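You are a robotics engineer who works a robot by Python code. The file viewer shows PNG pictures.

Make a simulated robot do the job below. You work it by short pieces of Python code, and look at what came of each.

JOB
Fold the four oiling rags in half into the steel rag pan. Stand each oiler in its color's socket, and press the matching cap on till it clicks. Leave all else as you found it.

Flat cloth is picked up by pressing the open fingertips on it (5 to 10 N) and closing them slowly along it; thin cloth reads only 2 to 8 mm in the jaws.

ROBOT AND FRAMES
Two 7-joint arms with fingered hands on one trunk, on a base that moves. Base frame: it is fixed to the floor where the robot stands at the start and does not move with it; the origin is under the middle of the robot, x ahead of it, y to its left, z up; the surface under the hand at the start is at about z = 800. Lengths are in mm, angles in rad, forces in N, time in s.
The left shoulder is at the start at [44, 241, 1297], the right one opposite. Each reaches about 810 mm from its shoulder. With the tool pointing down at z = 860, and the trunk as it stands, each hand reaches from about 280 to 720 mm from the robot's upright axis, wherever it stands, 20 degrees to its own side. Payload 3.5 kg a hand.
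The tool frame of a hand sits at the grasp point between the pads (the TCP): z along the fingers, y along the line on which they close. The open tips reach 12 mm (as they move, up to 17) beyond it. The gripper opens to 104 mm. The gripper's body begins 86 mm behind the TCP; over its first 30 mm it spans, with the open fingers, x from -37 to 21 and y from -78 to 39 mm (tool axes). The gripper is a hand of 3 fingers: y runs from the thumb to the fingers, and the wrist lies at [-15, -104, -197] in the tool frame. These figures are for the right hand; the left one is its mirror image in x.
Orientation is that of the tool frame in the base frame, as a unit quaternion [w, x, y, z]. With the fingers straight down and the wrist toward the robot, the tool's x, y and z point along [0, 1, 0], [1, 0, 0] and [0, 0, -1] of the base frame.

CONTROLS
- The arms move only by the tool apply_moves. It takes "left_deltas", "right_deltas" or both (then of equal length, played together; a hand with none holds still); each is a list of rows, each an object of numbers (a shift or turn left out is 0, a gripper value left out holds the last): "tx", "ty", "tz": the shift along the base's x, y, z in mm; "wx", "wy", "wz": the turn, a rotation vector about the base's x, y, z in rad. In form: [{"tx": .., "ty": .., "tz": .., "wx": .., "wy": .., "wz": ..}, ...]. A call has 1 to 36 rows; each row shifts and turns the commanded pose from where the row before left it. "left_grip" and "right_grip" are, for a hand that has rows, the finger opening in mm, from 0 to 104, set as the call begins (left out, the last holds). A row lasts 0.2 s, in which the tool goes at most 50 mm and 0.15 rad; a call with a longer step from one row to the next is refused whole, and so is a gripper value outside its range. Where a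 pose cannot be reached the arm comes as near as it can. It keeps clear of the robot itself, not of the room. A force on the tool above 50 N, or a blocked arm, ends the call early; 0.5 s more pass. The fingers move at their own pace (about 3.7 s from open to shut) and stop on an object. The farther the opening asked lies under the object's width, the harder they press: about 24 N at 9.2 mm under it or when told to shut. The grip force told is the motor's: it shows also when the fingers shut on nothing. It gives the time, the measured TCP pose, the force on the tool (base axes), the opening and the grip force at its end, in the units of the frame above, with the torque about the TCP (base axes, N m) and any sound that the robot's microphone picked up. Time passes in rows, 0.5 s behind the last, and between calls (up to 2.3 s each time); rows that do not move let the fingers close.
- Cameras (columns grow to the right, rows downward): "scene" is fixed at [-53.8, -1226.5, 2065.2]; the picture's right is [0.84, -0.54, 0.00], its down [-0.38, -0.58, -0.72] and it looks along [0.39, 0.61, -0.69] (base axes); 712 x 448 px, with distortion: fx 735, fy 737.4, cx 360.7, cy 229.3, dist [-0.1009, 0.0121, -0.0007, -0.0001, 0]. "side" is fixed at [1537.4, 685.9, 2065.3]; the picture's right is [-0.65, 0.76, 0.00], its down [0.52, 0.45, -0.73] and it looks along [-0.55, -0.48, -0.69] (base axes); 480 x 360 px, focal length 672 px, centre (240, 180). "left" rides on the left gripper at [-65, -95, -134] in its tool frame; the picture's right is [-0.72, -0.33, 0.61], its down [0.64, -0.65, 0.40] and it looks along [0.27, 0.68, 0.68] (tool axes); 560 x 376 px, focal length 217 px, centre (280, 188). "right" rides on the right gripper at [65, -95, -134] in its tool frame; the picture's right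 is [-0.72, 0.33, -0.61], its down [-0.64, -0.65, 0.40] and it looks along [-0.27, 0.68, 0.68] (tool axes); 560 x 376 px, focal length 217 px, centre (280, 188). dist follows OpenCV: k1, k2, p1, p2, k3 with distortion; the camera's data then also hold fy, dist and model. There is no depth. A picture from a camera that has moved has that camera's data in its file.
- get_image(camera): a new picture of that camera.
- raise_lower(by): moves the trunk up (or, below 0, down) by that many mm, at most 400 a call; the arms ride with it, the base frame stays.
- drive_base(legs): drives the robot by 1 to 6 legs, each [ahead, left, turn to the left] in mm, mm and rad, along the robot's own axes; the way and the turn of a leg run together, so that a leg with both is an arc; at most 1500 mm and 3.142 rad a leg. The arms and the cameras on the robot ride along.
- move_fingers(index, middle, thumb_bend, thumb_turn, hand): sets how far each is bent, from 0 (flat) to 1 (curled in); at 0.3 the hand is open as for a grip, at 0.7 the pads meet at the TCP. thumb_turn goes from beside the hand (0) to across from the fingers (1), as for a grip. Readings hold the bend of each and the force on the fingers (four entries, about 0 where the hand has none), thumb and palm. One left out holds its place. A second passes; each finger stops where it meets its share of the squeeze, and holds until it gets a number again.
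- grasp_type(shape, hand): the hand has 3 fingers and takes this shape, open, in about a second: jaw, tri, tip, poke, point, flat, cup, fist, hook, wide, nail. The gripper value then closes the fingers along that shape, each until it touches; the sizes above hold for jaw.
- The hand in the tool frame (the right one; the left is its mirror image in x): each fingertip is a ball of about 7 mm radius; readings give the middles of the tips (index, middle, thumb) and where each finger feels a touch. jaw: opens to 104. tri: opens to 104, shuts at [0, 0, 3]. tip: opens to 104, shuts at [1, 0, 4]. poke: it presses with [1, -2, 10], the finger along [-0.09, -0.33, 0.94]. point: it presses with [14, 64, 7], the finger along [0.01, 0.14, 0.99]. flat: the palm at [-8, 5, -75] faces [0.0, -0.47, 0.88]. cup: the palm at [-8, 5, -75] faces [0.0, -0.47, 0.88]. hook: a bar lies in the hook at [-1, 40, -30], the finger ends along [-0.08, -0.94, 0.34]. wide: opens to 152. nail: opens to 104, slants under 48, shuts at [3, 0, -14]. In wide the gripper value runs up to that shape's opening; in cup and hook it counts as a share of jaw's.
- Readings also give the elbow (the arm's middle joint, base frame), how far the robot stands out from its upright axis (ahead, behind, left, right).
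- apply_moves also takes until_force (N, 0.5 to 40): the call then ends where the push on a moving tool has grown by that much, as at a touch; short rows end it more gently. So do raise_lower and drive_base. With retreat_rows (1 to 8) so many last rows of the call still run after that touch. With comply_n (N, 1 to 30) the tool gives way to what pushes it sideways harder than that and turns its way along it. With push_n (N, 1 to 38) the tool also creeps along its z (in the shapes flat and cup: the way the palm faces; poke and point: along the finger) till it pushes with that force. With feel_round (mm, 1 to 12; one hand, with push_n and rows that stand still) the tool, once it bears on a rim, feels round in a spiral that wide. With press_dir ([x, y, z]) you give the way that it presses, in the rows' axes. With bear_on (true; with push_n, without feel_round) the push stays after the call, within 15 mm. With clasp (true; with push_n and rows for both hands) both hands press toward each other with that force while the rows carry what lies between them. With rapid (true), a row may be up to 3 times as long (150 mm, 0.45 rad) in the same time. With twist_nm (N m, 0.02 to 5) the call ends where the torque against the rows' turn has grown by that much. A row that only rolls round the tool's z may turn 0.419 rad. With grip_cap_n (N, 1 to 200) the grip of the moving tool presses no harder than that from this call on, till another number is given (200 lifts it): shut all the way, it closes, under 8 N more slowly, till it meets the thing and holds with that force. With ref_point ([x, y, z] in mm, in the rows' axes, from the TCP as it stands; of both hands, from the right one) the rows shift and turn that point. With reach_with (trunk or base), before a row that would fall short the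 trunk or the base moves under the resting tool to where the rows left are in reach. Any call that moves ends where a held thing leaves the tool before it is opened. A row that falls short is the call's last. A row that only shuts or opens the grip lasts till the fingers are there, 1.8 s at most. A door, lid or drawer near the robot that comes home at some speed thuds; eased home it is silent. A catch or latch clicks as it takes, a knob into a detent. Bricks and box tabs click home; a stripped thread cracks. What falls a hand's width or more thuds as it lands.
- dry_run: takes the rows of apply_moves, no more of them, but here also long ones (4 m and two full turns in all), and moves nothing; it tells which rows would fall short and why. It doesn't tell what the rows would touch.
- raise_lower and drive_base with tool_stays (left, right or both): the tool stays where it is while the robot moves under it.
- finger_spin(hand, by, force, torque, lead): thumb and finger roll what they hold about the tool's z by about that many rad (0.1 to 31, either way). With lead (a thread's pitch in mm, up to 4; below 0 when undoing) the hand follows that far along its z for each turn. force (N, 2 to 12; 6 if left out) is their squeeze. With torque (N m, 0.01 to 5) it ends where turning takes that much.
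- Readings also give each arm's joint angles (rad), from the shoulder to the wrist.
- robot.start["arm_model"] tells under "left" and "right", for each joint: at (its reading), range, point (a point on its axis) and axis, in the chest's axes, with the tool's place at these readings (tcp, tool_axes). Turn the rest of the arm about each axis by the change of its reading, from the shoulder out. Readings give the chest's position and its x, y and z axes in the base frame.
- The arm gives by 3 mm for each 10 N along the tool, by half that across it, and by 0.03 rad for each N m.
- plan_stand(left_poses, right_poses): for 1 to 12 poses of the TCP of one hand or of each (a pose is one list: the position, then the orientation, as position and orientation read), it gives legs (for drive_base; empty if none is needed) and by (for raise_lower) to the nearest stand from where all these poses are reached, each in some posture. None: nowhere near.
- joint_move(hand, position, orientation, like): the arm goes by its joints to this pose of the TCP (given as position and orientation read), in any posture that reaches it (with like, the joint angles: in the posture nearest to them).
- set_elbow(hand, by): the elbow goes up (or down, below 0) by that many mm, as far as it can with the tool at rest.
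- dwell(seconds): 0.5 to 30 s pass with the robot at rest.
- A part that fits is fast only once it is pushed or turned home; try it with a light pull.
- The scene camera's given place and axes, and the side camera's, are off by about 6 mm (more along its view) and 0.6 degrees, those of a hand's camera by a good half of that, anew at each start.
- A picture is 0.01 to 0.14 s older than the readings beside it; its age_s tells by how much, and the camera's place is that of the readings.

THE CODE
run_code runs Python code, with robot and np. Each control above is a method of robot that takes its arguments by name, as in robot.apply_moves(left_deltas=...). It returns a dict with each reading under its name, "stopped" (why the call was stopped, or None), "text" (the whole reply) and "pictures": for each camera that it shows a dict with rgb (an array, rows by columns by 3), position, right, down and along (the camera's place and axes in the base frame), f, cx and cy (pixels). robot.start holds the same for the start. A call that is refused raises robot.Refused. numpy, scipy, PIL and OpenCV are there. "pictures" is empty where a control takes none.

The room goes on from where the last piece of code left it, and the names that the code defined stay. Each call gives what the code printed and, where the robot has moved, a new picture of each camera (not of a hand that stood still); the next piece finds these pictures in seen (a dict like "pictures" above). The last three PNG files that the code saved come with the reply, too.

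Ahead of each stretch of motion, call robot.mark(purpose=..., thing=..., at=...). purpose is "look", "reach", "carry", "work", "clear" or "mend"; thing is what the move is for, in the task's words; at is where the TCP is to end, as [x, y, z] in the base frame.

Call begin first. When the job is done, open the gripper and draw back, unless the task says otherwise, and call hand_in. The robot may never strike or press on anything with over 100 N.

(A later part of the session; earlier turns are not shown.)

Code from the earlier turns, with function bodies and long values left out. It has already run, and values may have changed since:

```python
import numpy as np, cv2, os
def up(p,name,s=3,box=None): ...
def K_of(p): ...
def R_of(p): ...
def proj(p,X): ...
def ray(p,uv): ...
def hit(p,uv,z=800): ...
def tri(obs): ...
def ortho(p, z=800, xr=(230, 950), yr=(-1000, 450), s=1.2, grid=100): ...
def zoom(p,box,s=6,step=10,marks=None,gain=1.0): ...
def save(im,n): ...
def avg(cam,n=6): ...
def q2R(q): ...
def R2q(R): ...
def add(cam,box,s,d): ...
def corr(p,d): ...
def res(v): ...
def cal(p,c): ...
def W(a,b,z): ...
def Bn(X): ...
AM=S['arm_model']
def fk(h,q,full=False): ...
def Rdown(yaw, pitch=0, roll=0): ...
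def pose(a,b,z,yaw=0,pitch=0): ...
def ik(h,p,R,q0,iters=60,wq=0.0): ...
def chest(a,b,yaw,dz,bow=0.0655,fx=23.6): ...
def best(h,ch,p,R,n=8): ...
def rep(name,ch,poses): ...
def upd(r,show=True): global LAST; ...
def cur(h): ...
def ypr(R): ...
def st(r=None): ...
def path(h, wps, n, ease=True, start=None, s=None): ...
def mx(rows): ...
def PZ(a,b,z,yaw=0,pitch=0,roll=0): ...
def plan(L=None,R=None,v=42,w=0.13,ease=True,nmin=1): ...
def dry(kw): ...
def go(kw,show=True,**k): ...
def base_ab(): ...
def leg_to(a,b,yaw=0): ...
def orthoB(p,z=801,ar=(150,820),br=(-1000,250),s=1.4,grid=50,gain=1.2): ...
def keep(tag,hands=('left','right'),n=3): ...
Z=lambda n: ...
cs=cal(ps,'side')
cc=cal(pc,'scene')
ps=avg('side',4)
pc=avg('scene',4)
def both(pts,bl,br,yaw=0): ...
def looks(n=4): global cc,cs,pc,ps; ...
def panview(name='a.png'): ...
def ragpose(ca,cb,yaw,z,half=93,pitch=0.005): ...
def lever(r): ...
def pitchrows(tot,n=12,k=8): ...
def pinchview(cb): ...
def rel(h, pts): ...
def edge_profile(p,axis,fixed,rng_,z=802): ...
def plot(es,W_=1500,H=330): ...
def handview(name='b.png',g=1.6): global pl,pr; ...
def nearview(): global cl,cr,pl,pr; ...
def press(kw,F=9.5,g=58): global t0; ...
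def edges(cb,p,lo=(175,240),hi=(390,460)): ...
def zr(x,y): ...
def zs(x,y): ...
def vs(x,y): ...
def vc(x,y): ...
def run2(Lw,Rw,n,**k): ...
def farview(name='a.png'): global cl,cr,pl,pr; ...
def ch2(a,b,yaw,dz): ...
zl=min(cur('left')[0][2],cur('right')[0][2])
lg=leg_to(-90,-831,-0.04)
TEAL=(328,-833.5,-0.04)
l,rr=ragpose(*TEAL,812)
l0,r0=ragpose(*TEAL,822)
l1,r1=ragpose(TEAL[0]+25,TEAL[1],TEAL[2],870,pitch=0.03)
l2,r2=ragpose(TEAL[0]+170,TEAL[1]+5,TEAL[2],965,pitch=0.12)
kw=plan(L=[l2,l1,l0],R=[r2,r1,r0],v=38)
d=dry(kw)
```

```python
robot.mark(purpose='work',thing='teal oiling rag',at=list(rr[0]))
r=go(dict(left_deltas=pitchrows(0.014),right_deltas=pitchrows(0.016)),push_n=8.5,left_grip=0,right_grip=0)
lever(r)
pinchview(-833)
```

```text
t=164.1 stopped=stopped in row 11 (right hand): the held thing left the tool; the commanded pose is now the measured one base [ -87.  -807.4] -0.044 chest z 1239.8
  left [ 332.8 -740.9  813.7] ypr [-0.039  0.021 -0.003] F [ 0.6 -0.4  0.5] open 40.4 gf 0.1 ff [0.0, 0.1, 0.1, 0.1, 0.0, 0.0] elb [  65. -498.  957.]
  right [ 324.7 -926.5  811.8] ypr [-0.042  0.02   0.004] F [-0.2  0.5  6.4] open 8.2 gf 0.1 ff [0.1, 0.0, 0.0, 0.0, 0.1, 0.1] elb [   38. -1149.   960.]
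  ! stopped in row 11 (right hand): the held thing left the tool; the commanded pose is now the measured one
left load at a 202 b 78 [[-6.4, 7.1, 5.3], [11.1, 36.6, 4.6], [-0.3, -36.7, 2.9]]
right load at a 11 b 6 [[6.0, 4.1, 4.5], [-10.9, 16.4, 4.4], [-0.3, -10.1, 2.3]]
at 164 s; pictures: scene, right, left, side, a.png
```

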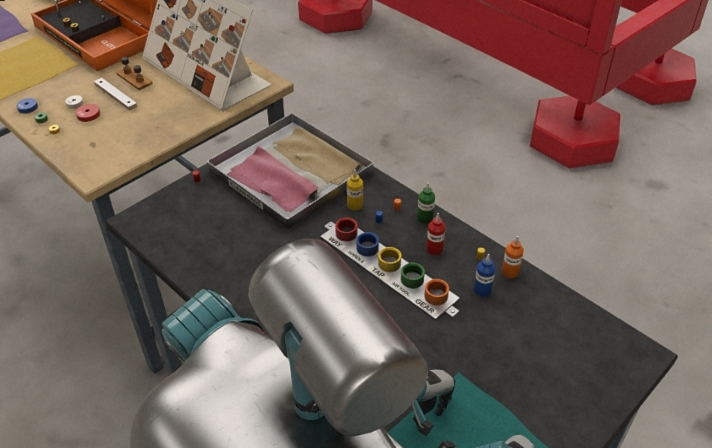

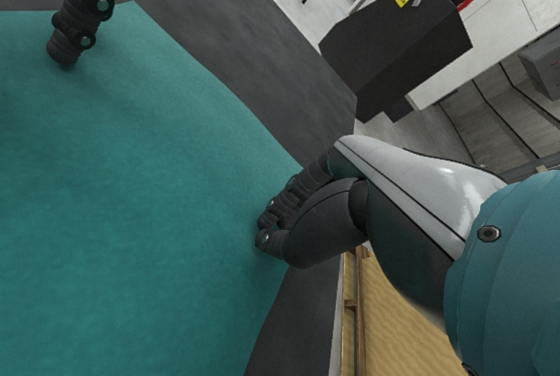

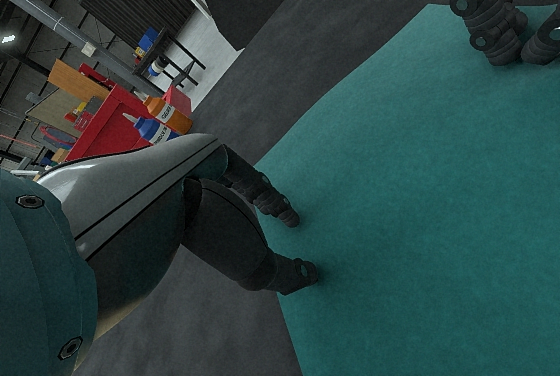

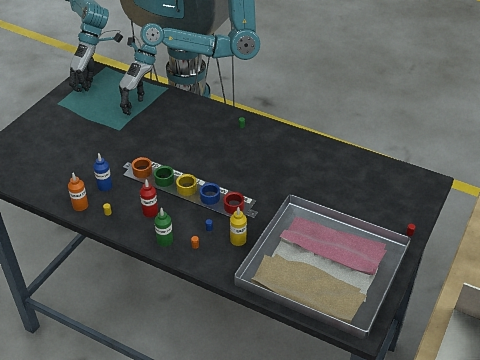

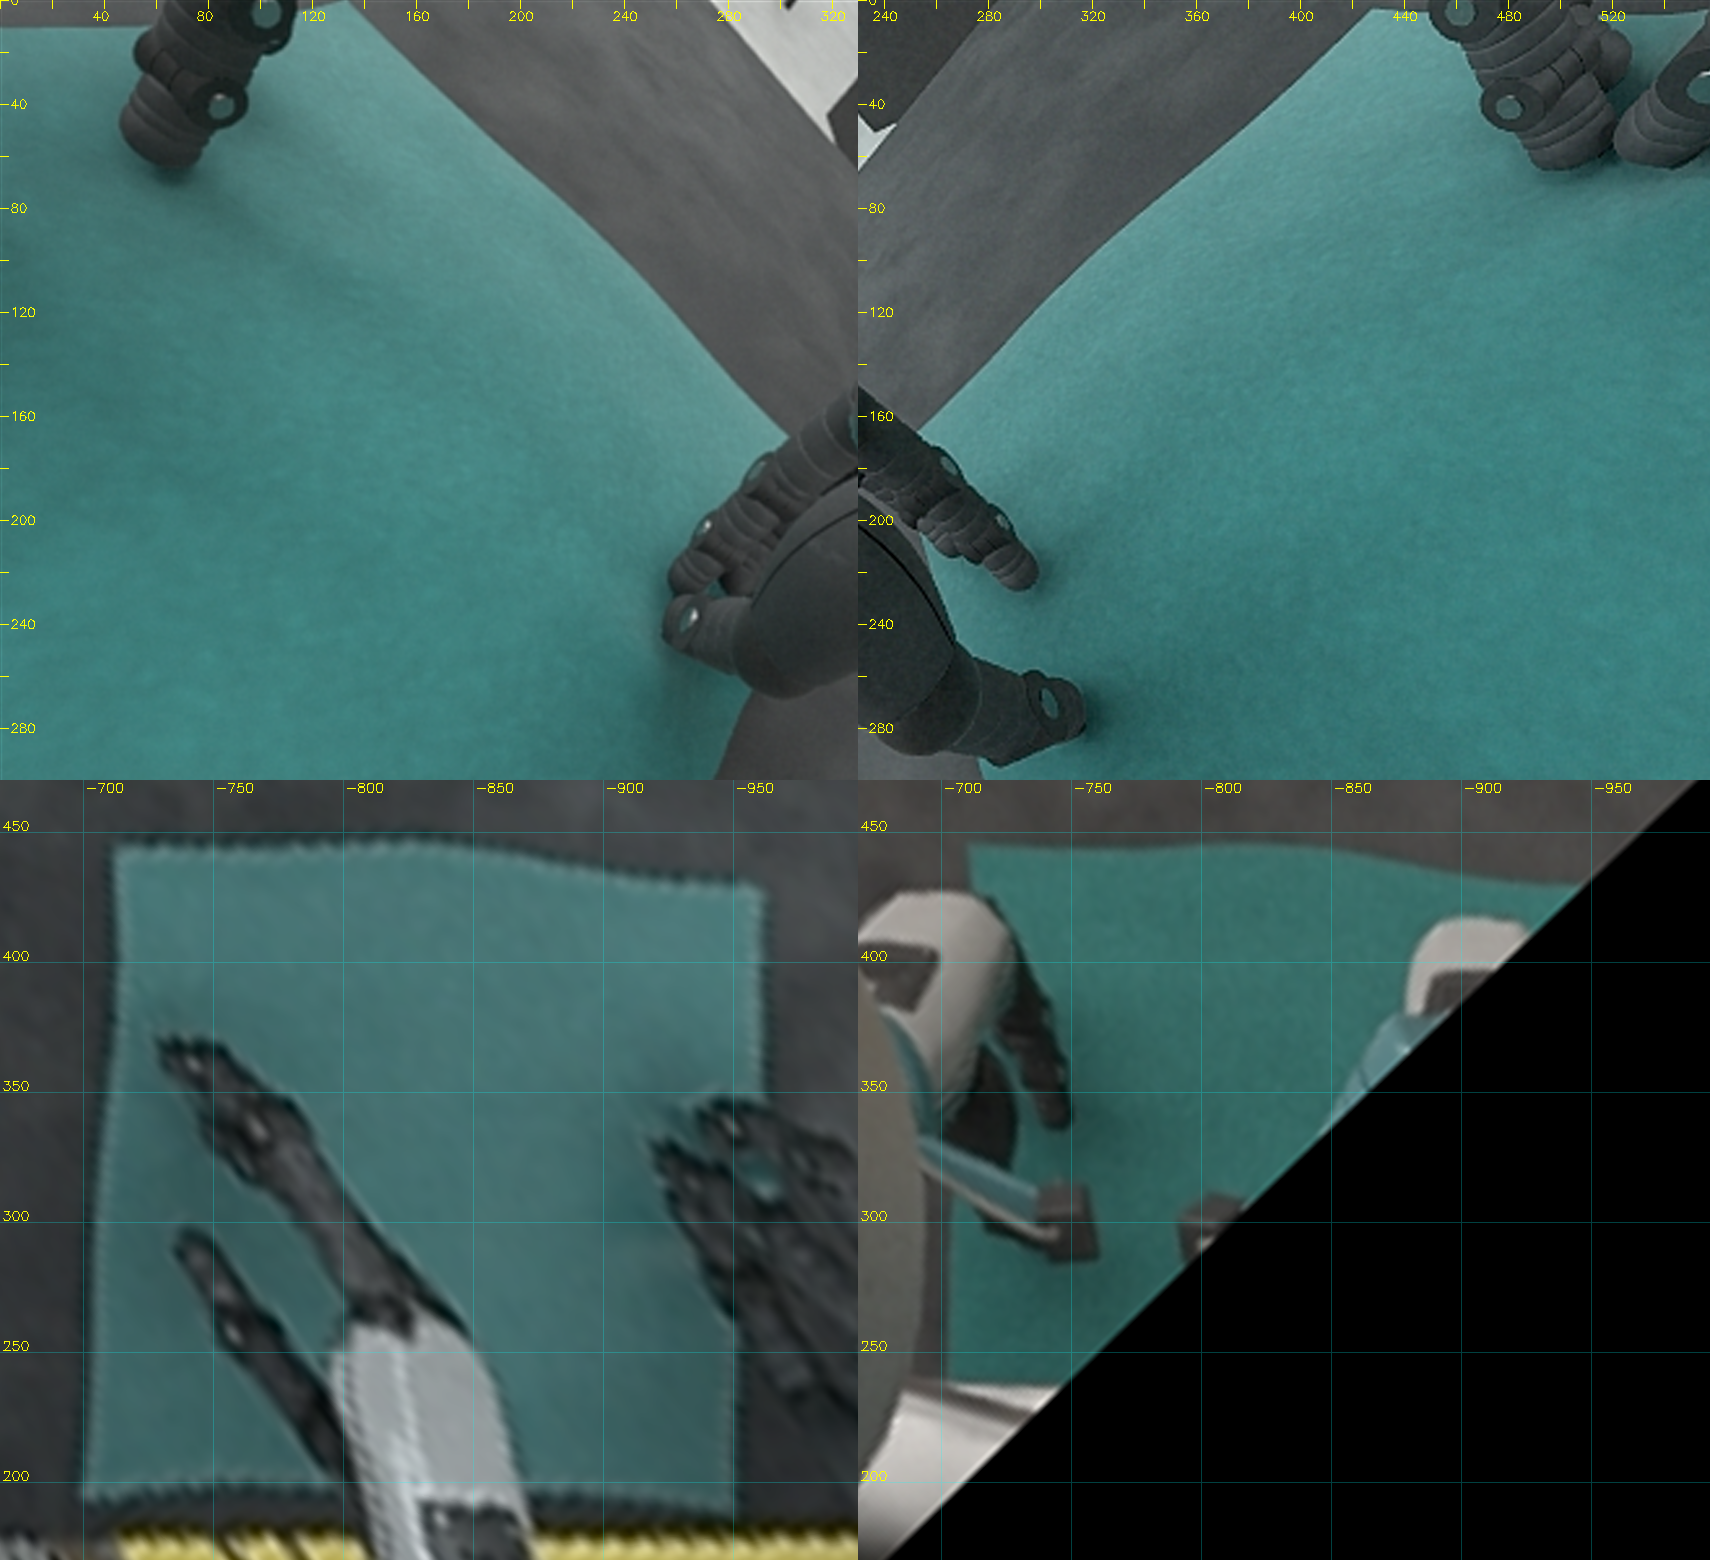

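```python
robot.mark(purpose='mend',thing='teal oiling rag',at=list(W(322,-926.5,812)))
rows=[dict(tz=6.0),dict(tz=3.0)]
r=go(dict(left_deltas=rows,right_deltas=rows),show=False)
kw=dict(left_deltas=path('left',[PZ(331,-740.5,821,-0.04,0.008)],8),right_deltas=path('right',[PZ(321.5,-926.5,821,-0.04,0.008)],8))
r=go(kw,left_grip=60,right_grip=60)
print(r['left_fingertips'],r['right_fingertips'])
t0={h:np.array(r[h+'_ft_torque']) for h in ('left','right')}
F0={h:np.array(r[h+'_contact_force']) for h in ('left','right')}
pinchview(-833)
```

```text
t=167.8 stopped=None base [ -87.  -807.4] -0.044 chest z 1239.8
  left [ 331.4 -740.5  821.6] ypr [-0.039  0.014  0.002] F [ 0.1 -0.3 -0.2] open 59.3 gf 0.1 ff [0.0, 0.0, 0.0, 0.0, 0.1, 0.0] elb [  67. -499.  958.]
  right [ 322.3 -926.8  821.3] ypr [-0.042  0.013 -0.003] F [0.  0.  0.2] open 58.4 gf 0.0 ff [0.0, 0.0, 0.0, 0.1, 0.0, 0.0] elb [   40. -1148.   961.]
[[-5.5, 36.6, 4.1], [10.7, 37.0, 3.7], [-0.5, -38.1, 2.5]] [[7.2, 37.4, 4.5], [-11.0, 37.7, 4.0], [-0.2, -37.1, 3.0]]
at 168 s; pictures: scene, right, left, side, a.png
```

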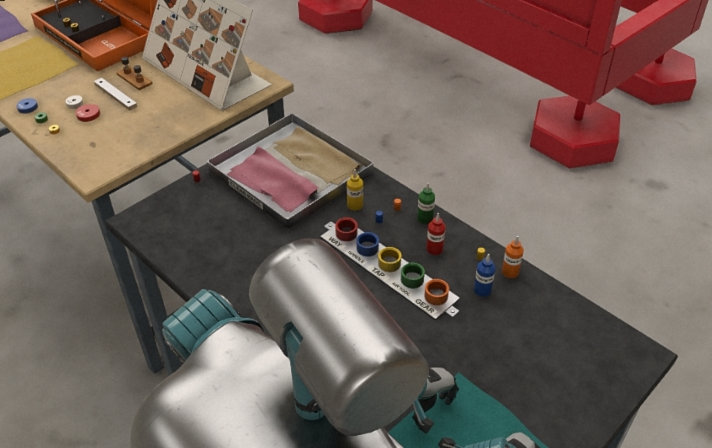

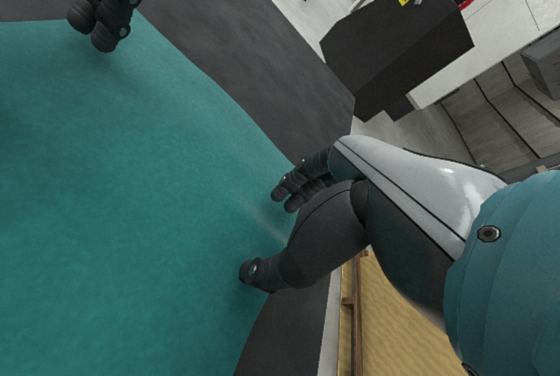

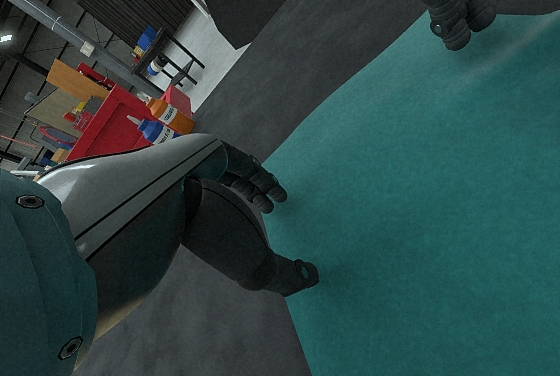

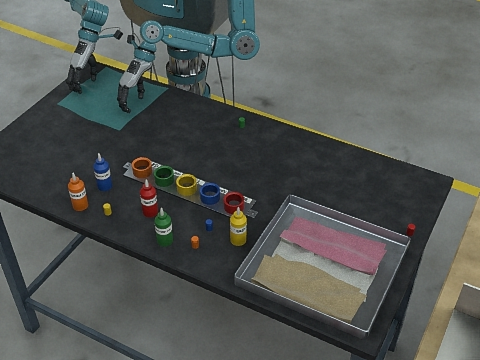

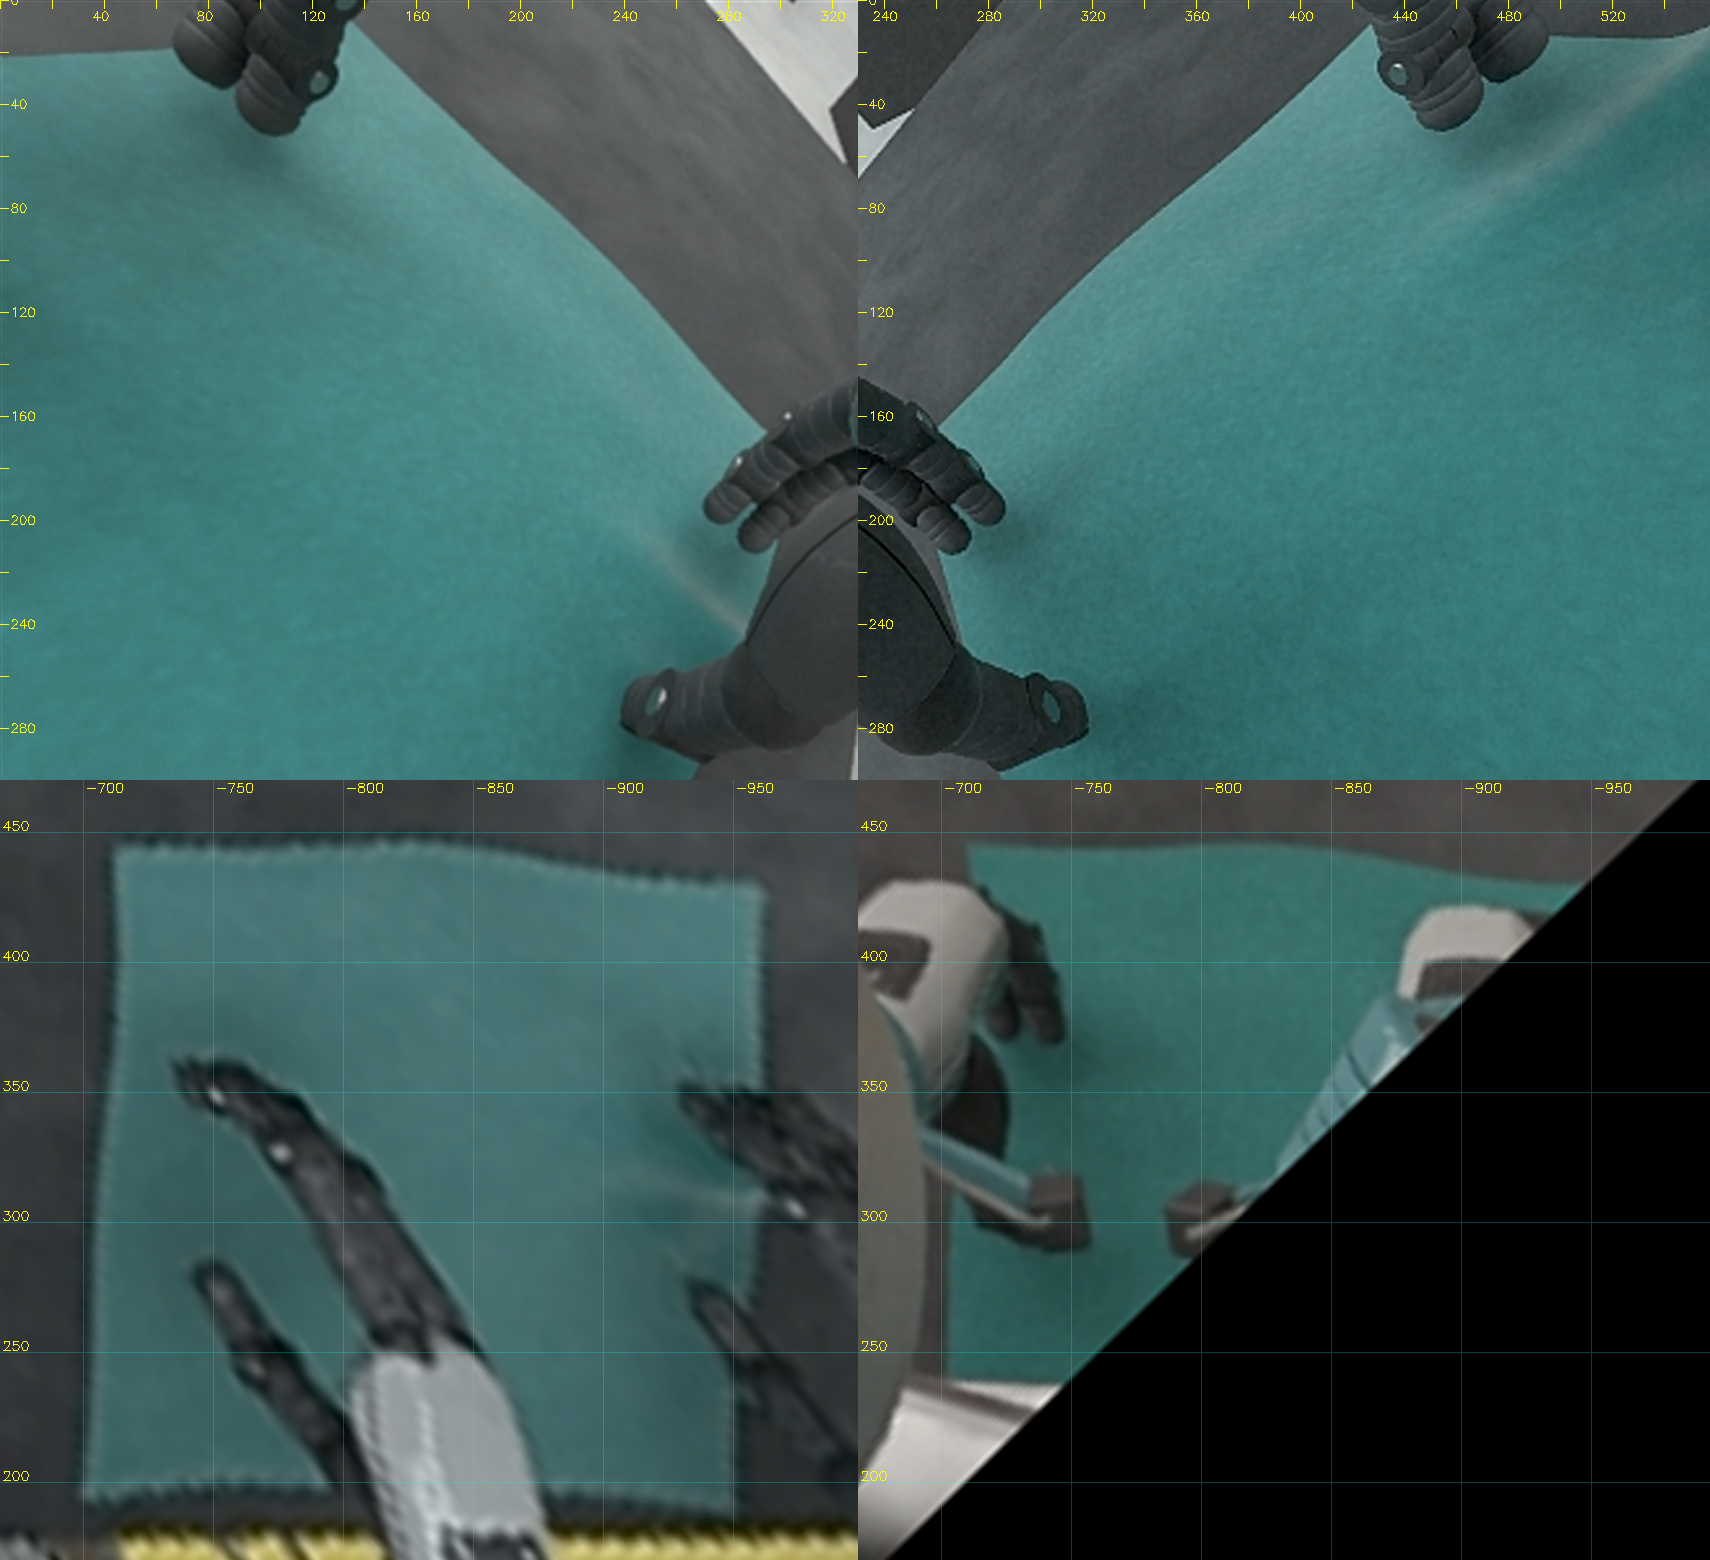

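```python
rows=[dict(tz=-4.0),dict(tz=-3.0)]+Z(4)
r=go(dict(left_deltas=rows,right_deltas=rows),push_n=7); lever(r)
pinchview(-833)
pl=avg('left',3);pr=avg('right',3);cl=cal(pl,'left');cr=cal(pr,'right')
save(np.hstack([orthoB(cl,z=806,ar=(240,460),br=(-990,-690),s=2.8,gain=1.8,grid=25),orthoB(cr,z=806,ar=(240,460),br=(-990,-690),s=2.8,gain=1.4,grid=25)]),'b.png')
```

```text
t=169.5 stopped=None base [ -87.  -807.4] -0.044 chest z 1239.8
  left [ 331.8 -740.3  813.1] ypr [-0.039  0.012  0.002] F [-0.1  0.2  7.1] open 61.4 gf 0.1 ff [0.1, 0.0, 0.0, 0.0, 0.0, 0.1] elb [  64. -499.  957.]
  right [ 323.  -927.   812.3] ypr [-0.042  0.008 -0.001] F [ 0.5 -0.8  5.9] open 60.6 gf 0.1 ff [0.0, 0.1, 0.0, 0.0, 0.1, 0.0] elb [   38. -1147.   960.]
left load at a -31 b 10 [[-5.5, 36.6, 4.1], [10.7, 37.0, 3.7], [-0.5, -38.1, 2.5]]
right load at a -32 b -12 [[7.2, 37.4, 4.5], [-11.0, 37.7, 4.0], [0.2, -37.8, 2.5]]
at 170 s; pictures: scene, right, left, side, a.png, b.png
```

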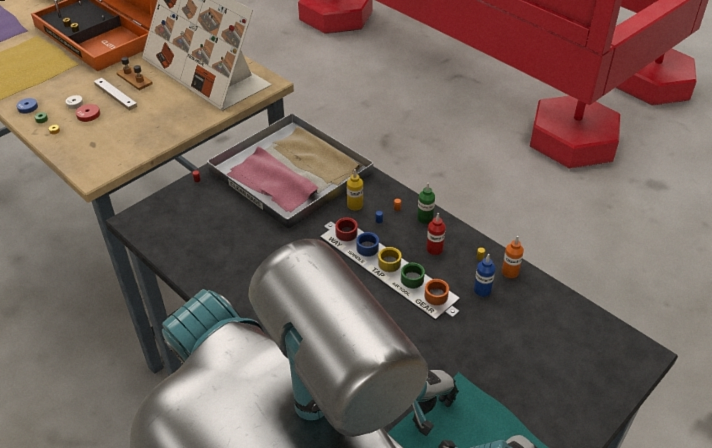

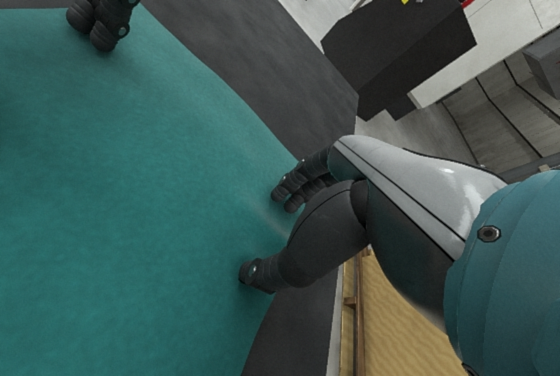

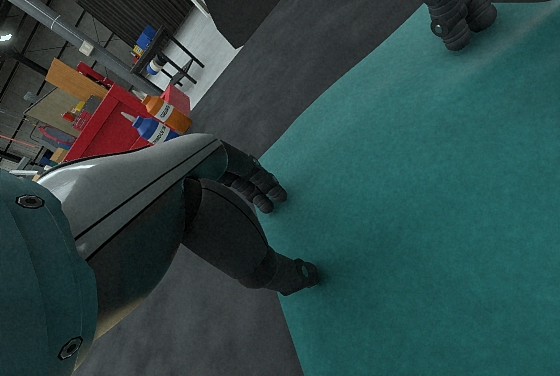

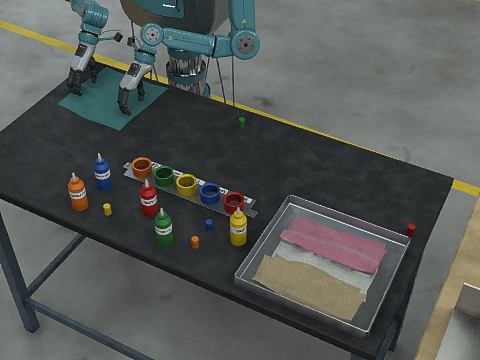

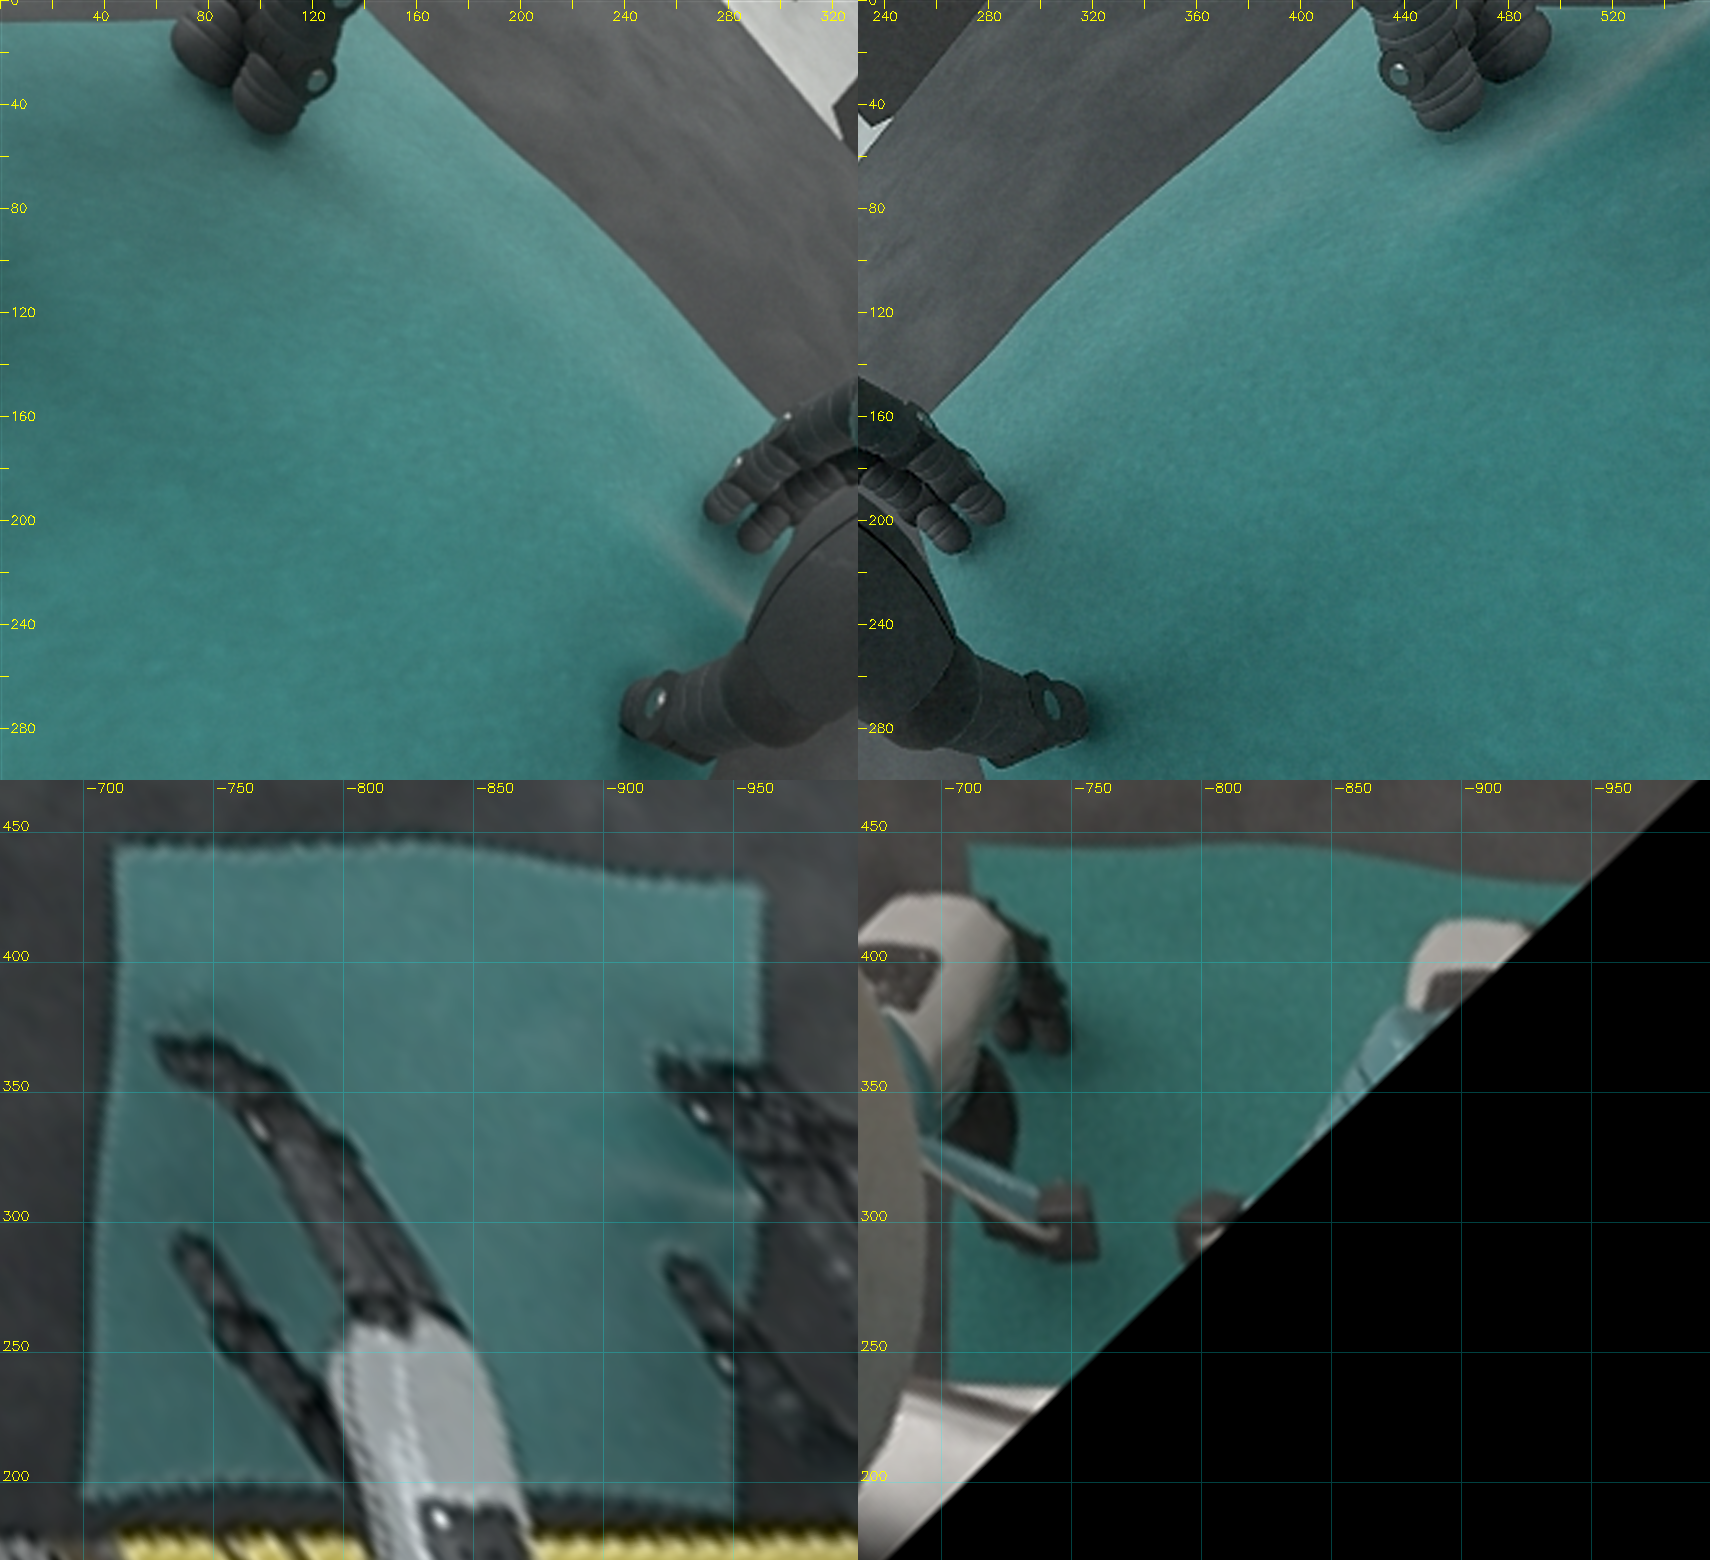

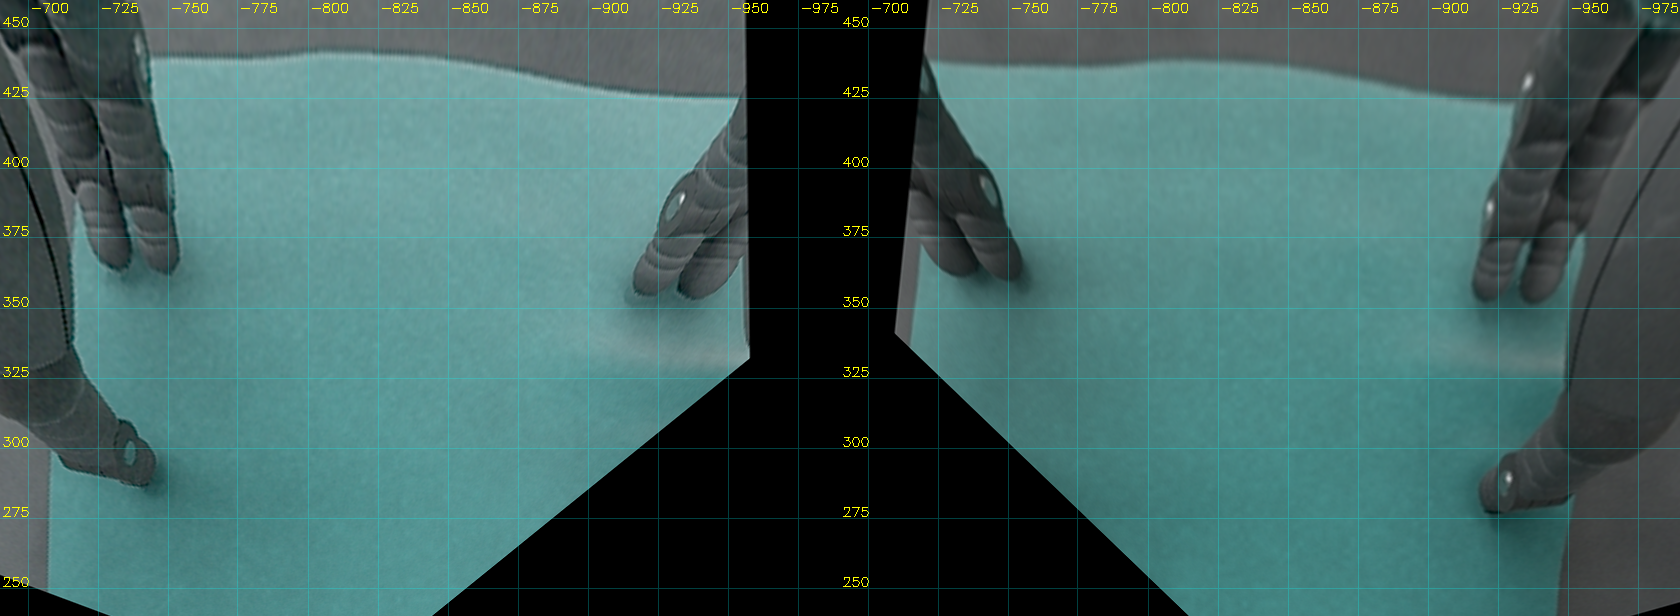

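```python
r=go(dict(left_deltas=pitchrows(0.005,14),right_deltas=pitchrows(0.012,14)),push_n=7,left_grip=0,right_grip=0)
lever(r)
pinchview(-833)
def teal2():
    pl=avg('left',3);pr=avg('right',3);cl=cal(pl,'left');cr=cal(pr,'right')
    save(np.hstack([orthoB(cl,z=806,ar=(240,460),br=(-990,-690),s=2.8,gain=1.8,grid=25),orthoB(cr,z=806,ar=(240,460),br=(-990,-690),s=2.8,gain=1.4,grid=25)]),'b.png')
teal2()
```

```text
t=172.8 stopped=None base [ -87.  -807.4] -0.044 chest z 1239.8
  left [ 333.6 -742.4  815. ] ypr [-0.039  0.025 -0.005] F [ 2.2 -3.6 10.7] open 0.0 gf 23.8 ff [0.0, 0.1, 0.1, 0.0, 0.0, 0.0] elb [  64. -499.  957.]
  right [ 322.1 -926.8  810.9] ypr [-0.039  0.016  0.003] F [ 1.2 -0.2  4.6] open 5.0 gf 24.1 ff [0.0, 0.0, 0.1, 0.0, 0.0, 0.1] elb [   36. -1149.   960.]
left load at a -1 b -1 [[-5.3, -1.4, 2.9], [11.7, -2.0, 1.9], [-1.5, -13.6, 2.1]]
right load at a -25 b -12 [[4.9, -8.4, 0.1], [-10.9, -1.4, 1.2], [-0.8, -16.3, 1.1]]
at 174 s; pictures: scene, right, left, side, a.png, b.png
```

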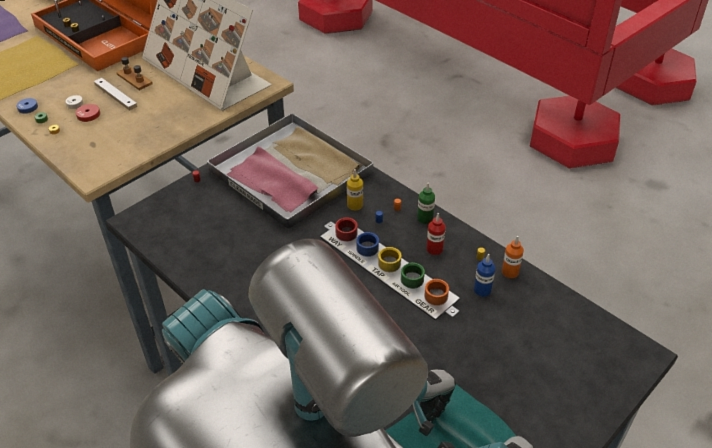

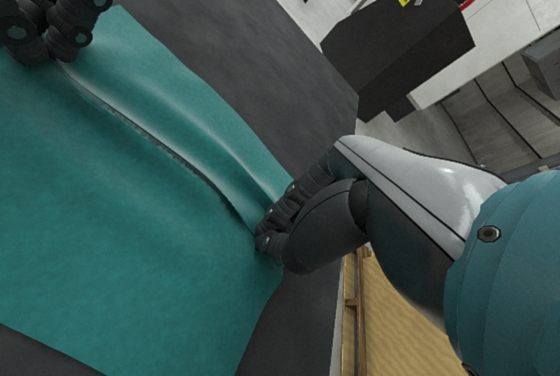

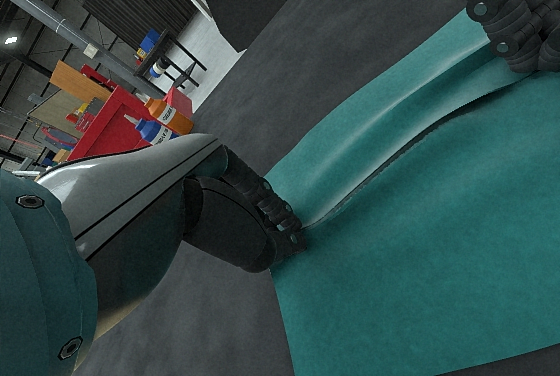

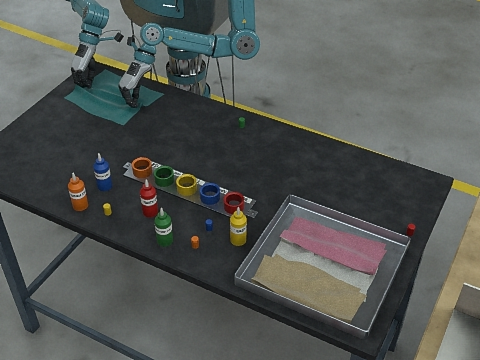

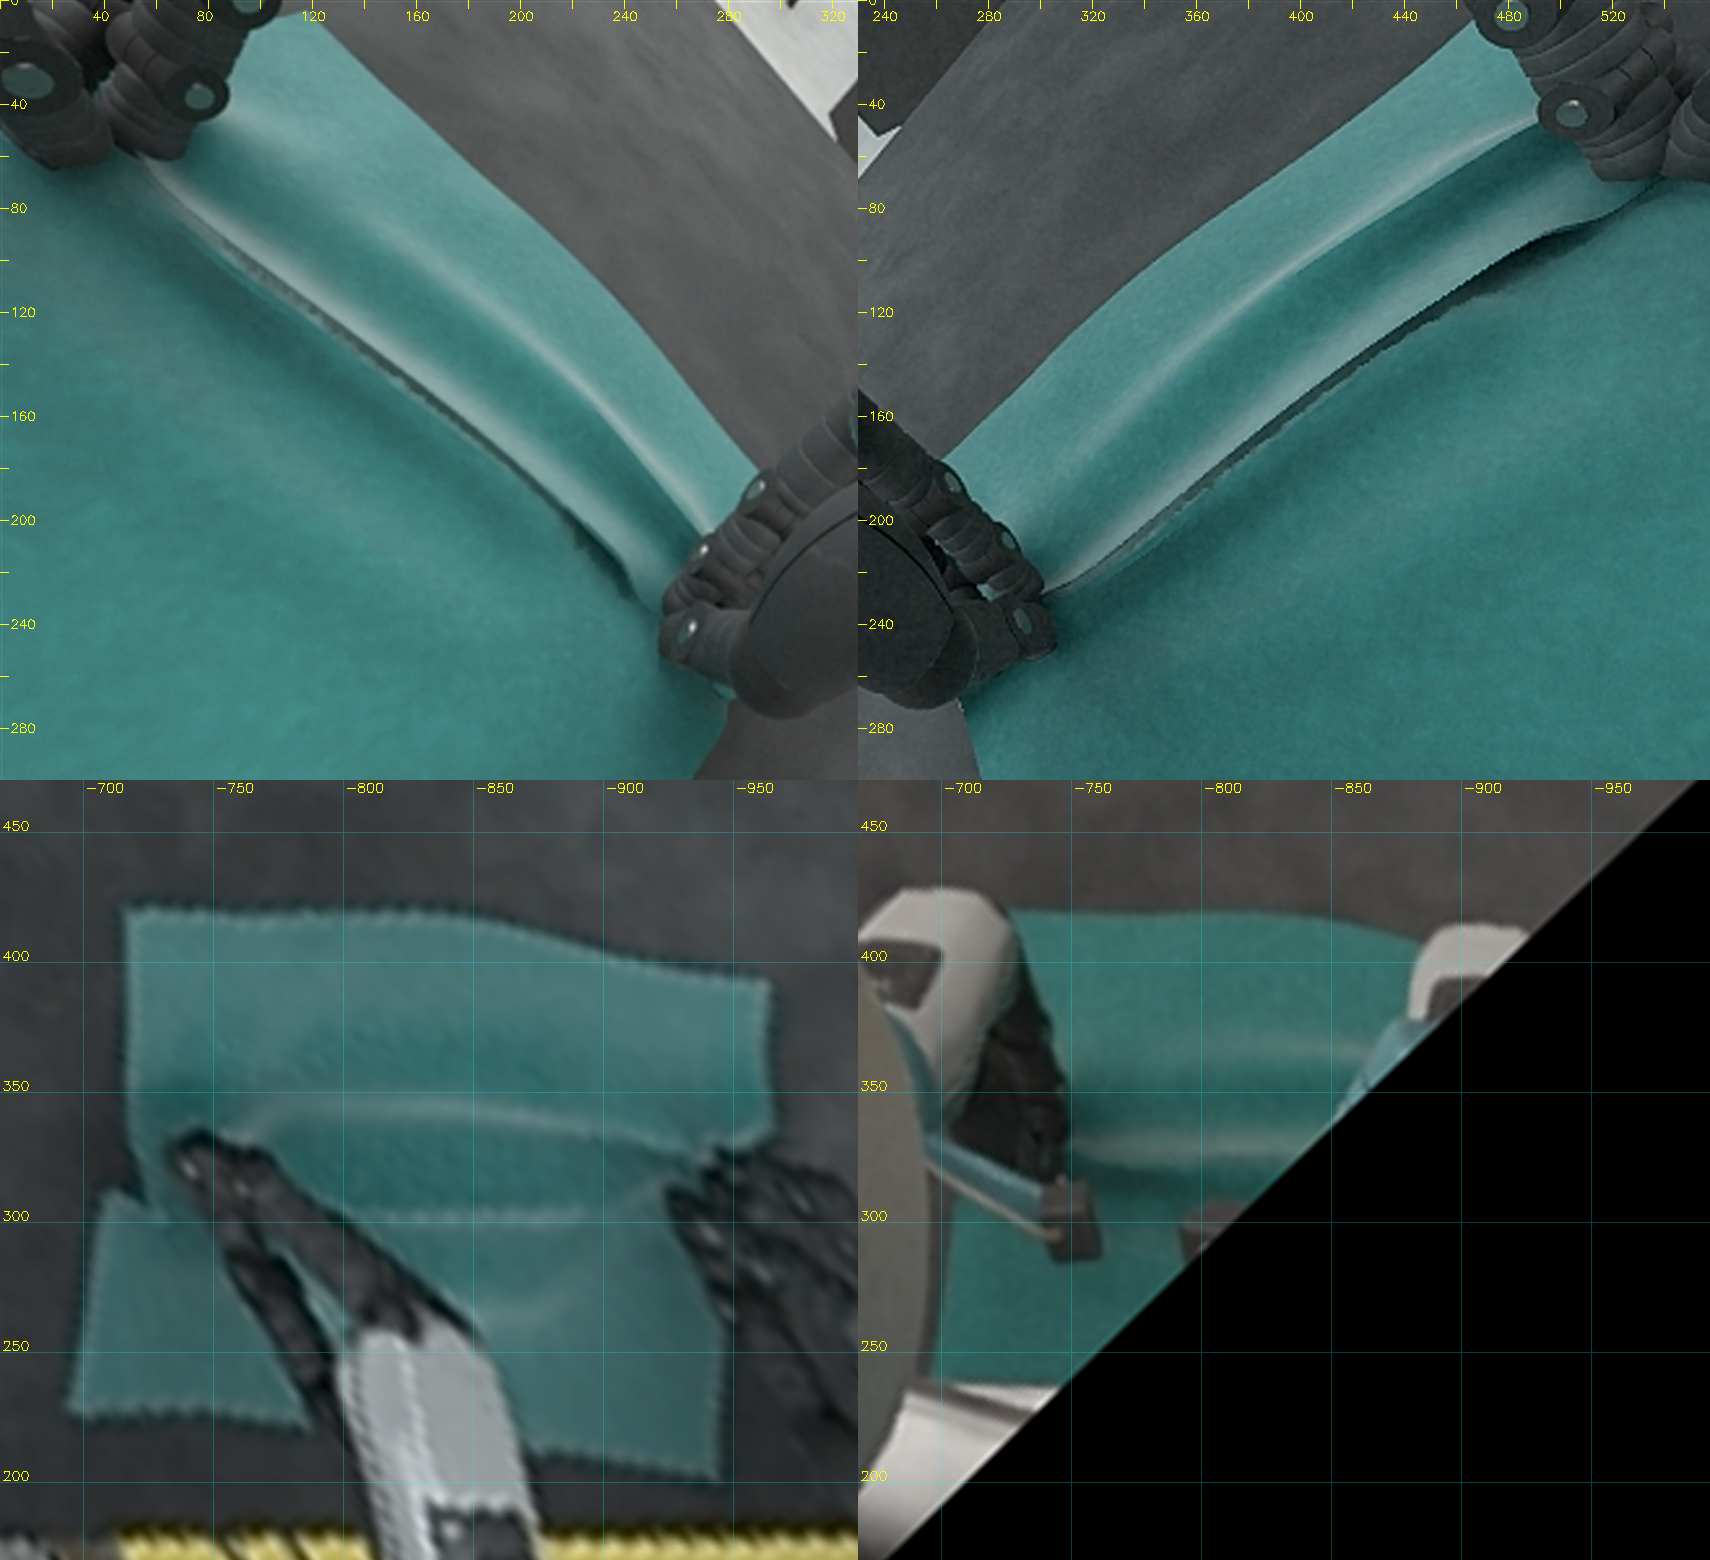

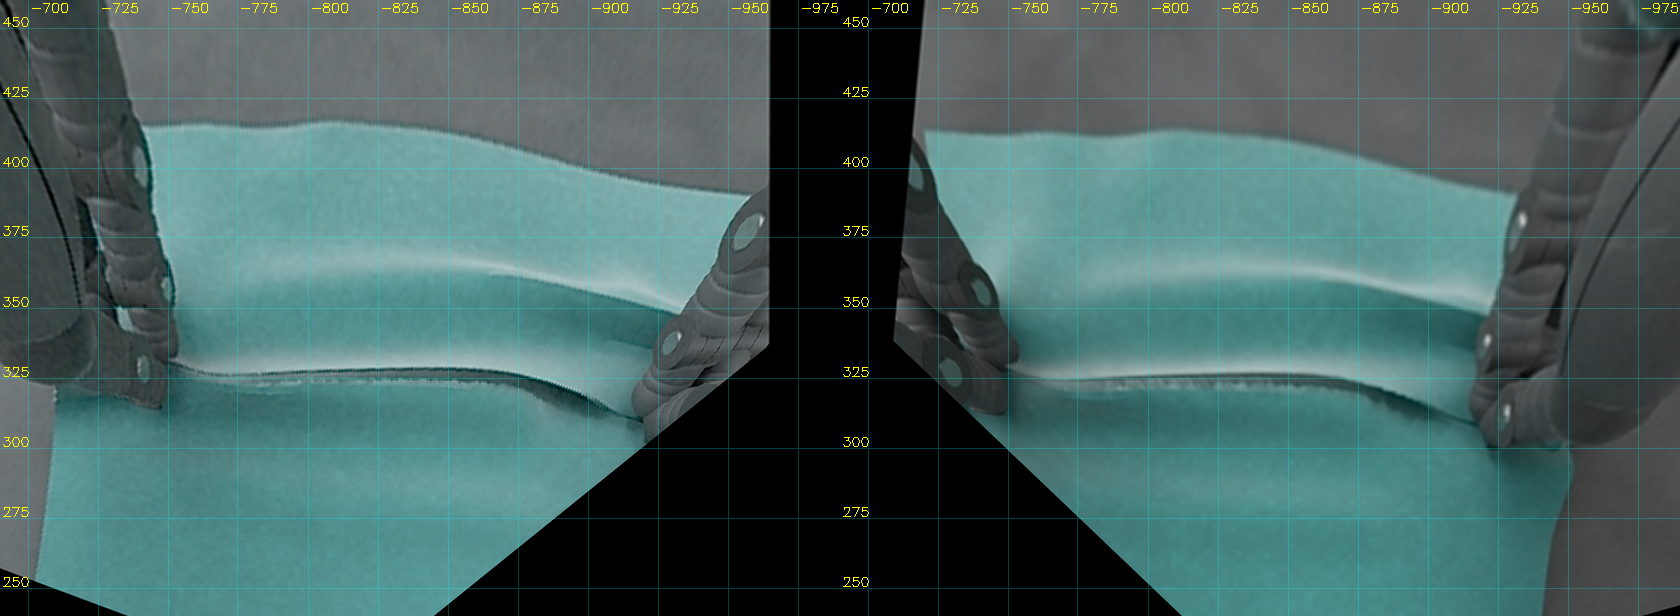

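```python
robot.mark(purpose='carry',thing='teal oiling rag',at=list(W(660,-68,842)))
L=[PZ(334,-742,850,-0.04,0.04),PZ(350,-742.5,930,-0.04,0.12),PZ(420,-744,985,-0.04,0.22)]
R=[PZ(324,-926.8,848,-0.04,0.04),PZ(342,-927,930,-0.04,0.12),PZ(412.5,-928.5,985,-0.04,0.22)]
kw=plan(L=L,R=R,v=22); d=dry(kw)
if 'every row' in d['text']: r=go(kw)
looks(6); pl=avg('left',3);pr=avg('right',3)
save(np.vstack([np.hstack([zoom(ps,(40,20,190,150),6,gain=1.3),zoom(pc,(380,300,530,430),6,gain=1.3)]),np.hstack([zoom(pr,(0,0,333.4,376),2.7,step=20,gain=1.4),zoom(pl,(226.6,0,560,376),2.7,step=20,gain=1.6)])[:,:1800]]),'a.png')
```

```text
DRY n=13: every row is in reach
left fingertips at the last pose, as now bent (base frame): [[572.0, -639.0, 976.0], [565.0, -622.0, 975.0], [557.0, -637.0, 974.0]]
right fingertips at the last pose, as now bent (base frame): [[599.0, -812.0, 981.0], [599.0, -828.0, 981.0], [593.0, -820.0, 979.0]]
t=174.8 stopped=stopped in row 4 (right hand): the held thing left the tool; the commanded pose is now the measured one base [ -87.  -807.4] -0.044 chest z 1239.7
  left [ 331.7 -740.3  847.2] ypr [-0.036  0.036  0.001] F [ 0.1 -0.5 -0.6] open 0.0 gf 24.0 ff [0.0, 0.0, 0.0, 0.0, 0.0, 0.0] elb [  70. -500.  958.]
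  right [ 323.9 -927.2  848.4] ypr [-0.039  0.041  0.001] F [ 0.2 -0.   0.2] open 0.7 gf 23.6 ff [0.1, 0.0, 0.1, 0.0, 0.0, 0.0] elb [   43. -1147.   962.]
  ! stopped in row 4 (right hand): the held thing left the tool; the commanded pose is now the measured one
at 175 s; pictures: scene, right, left, side, a.png
```

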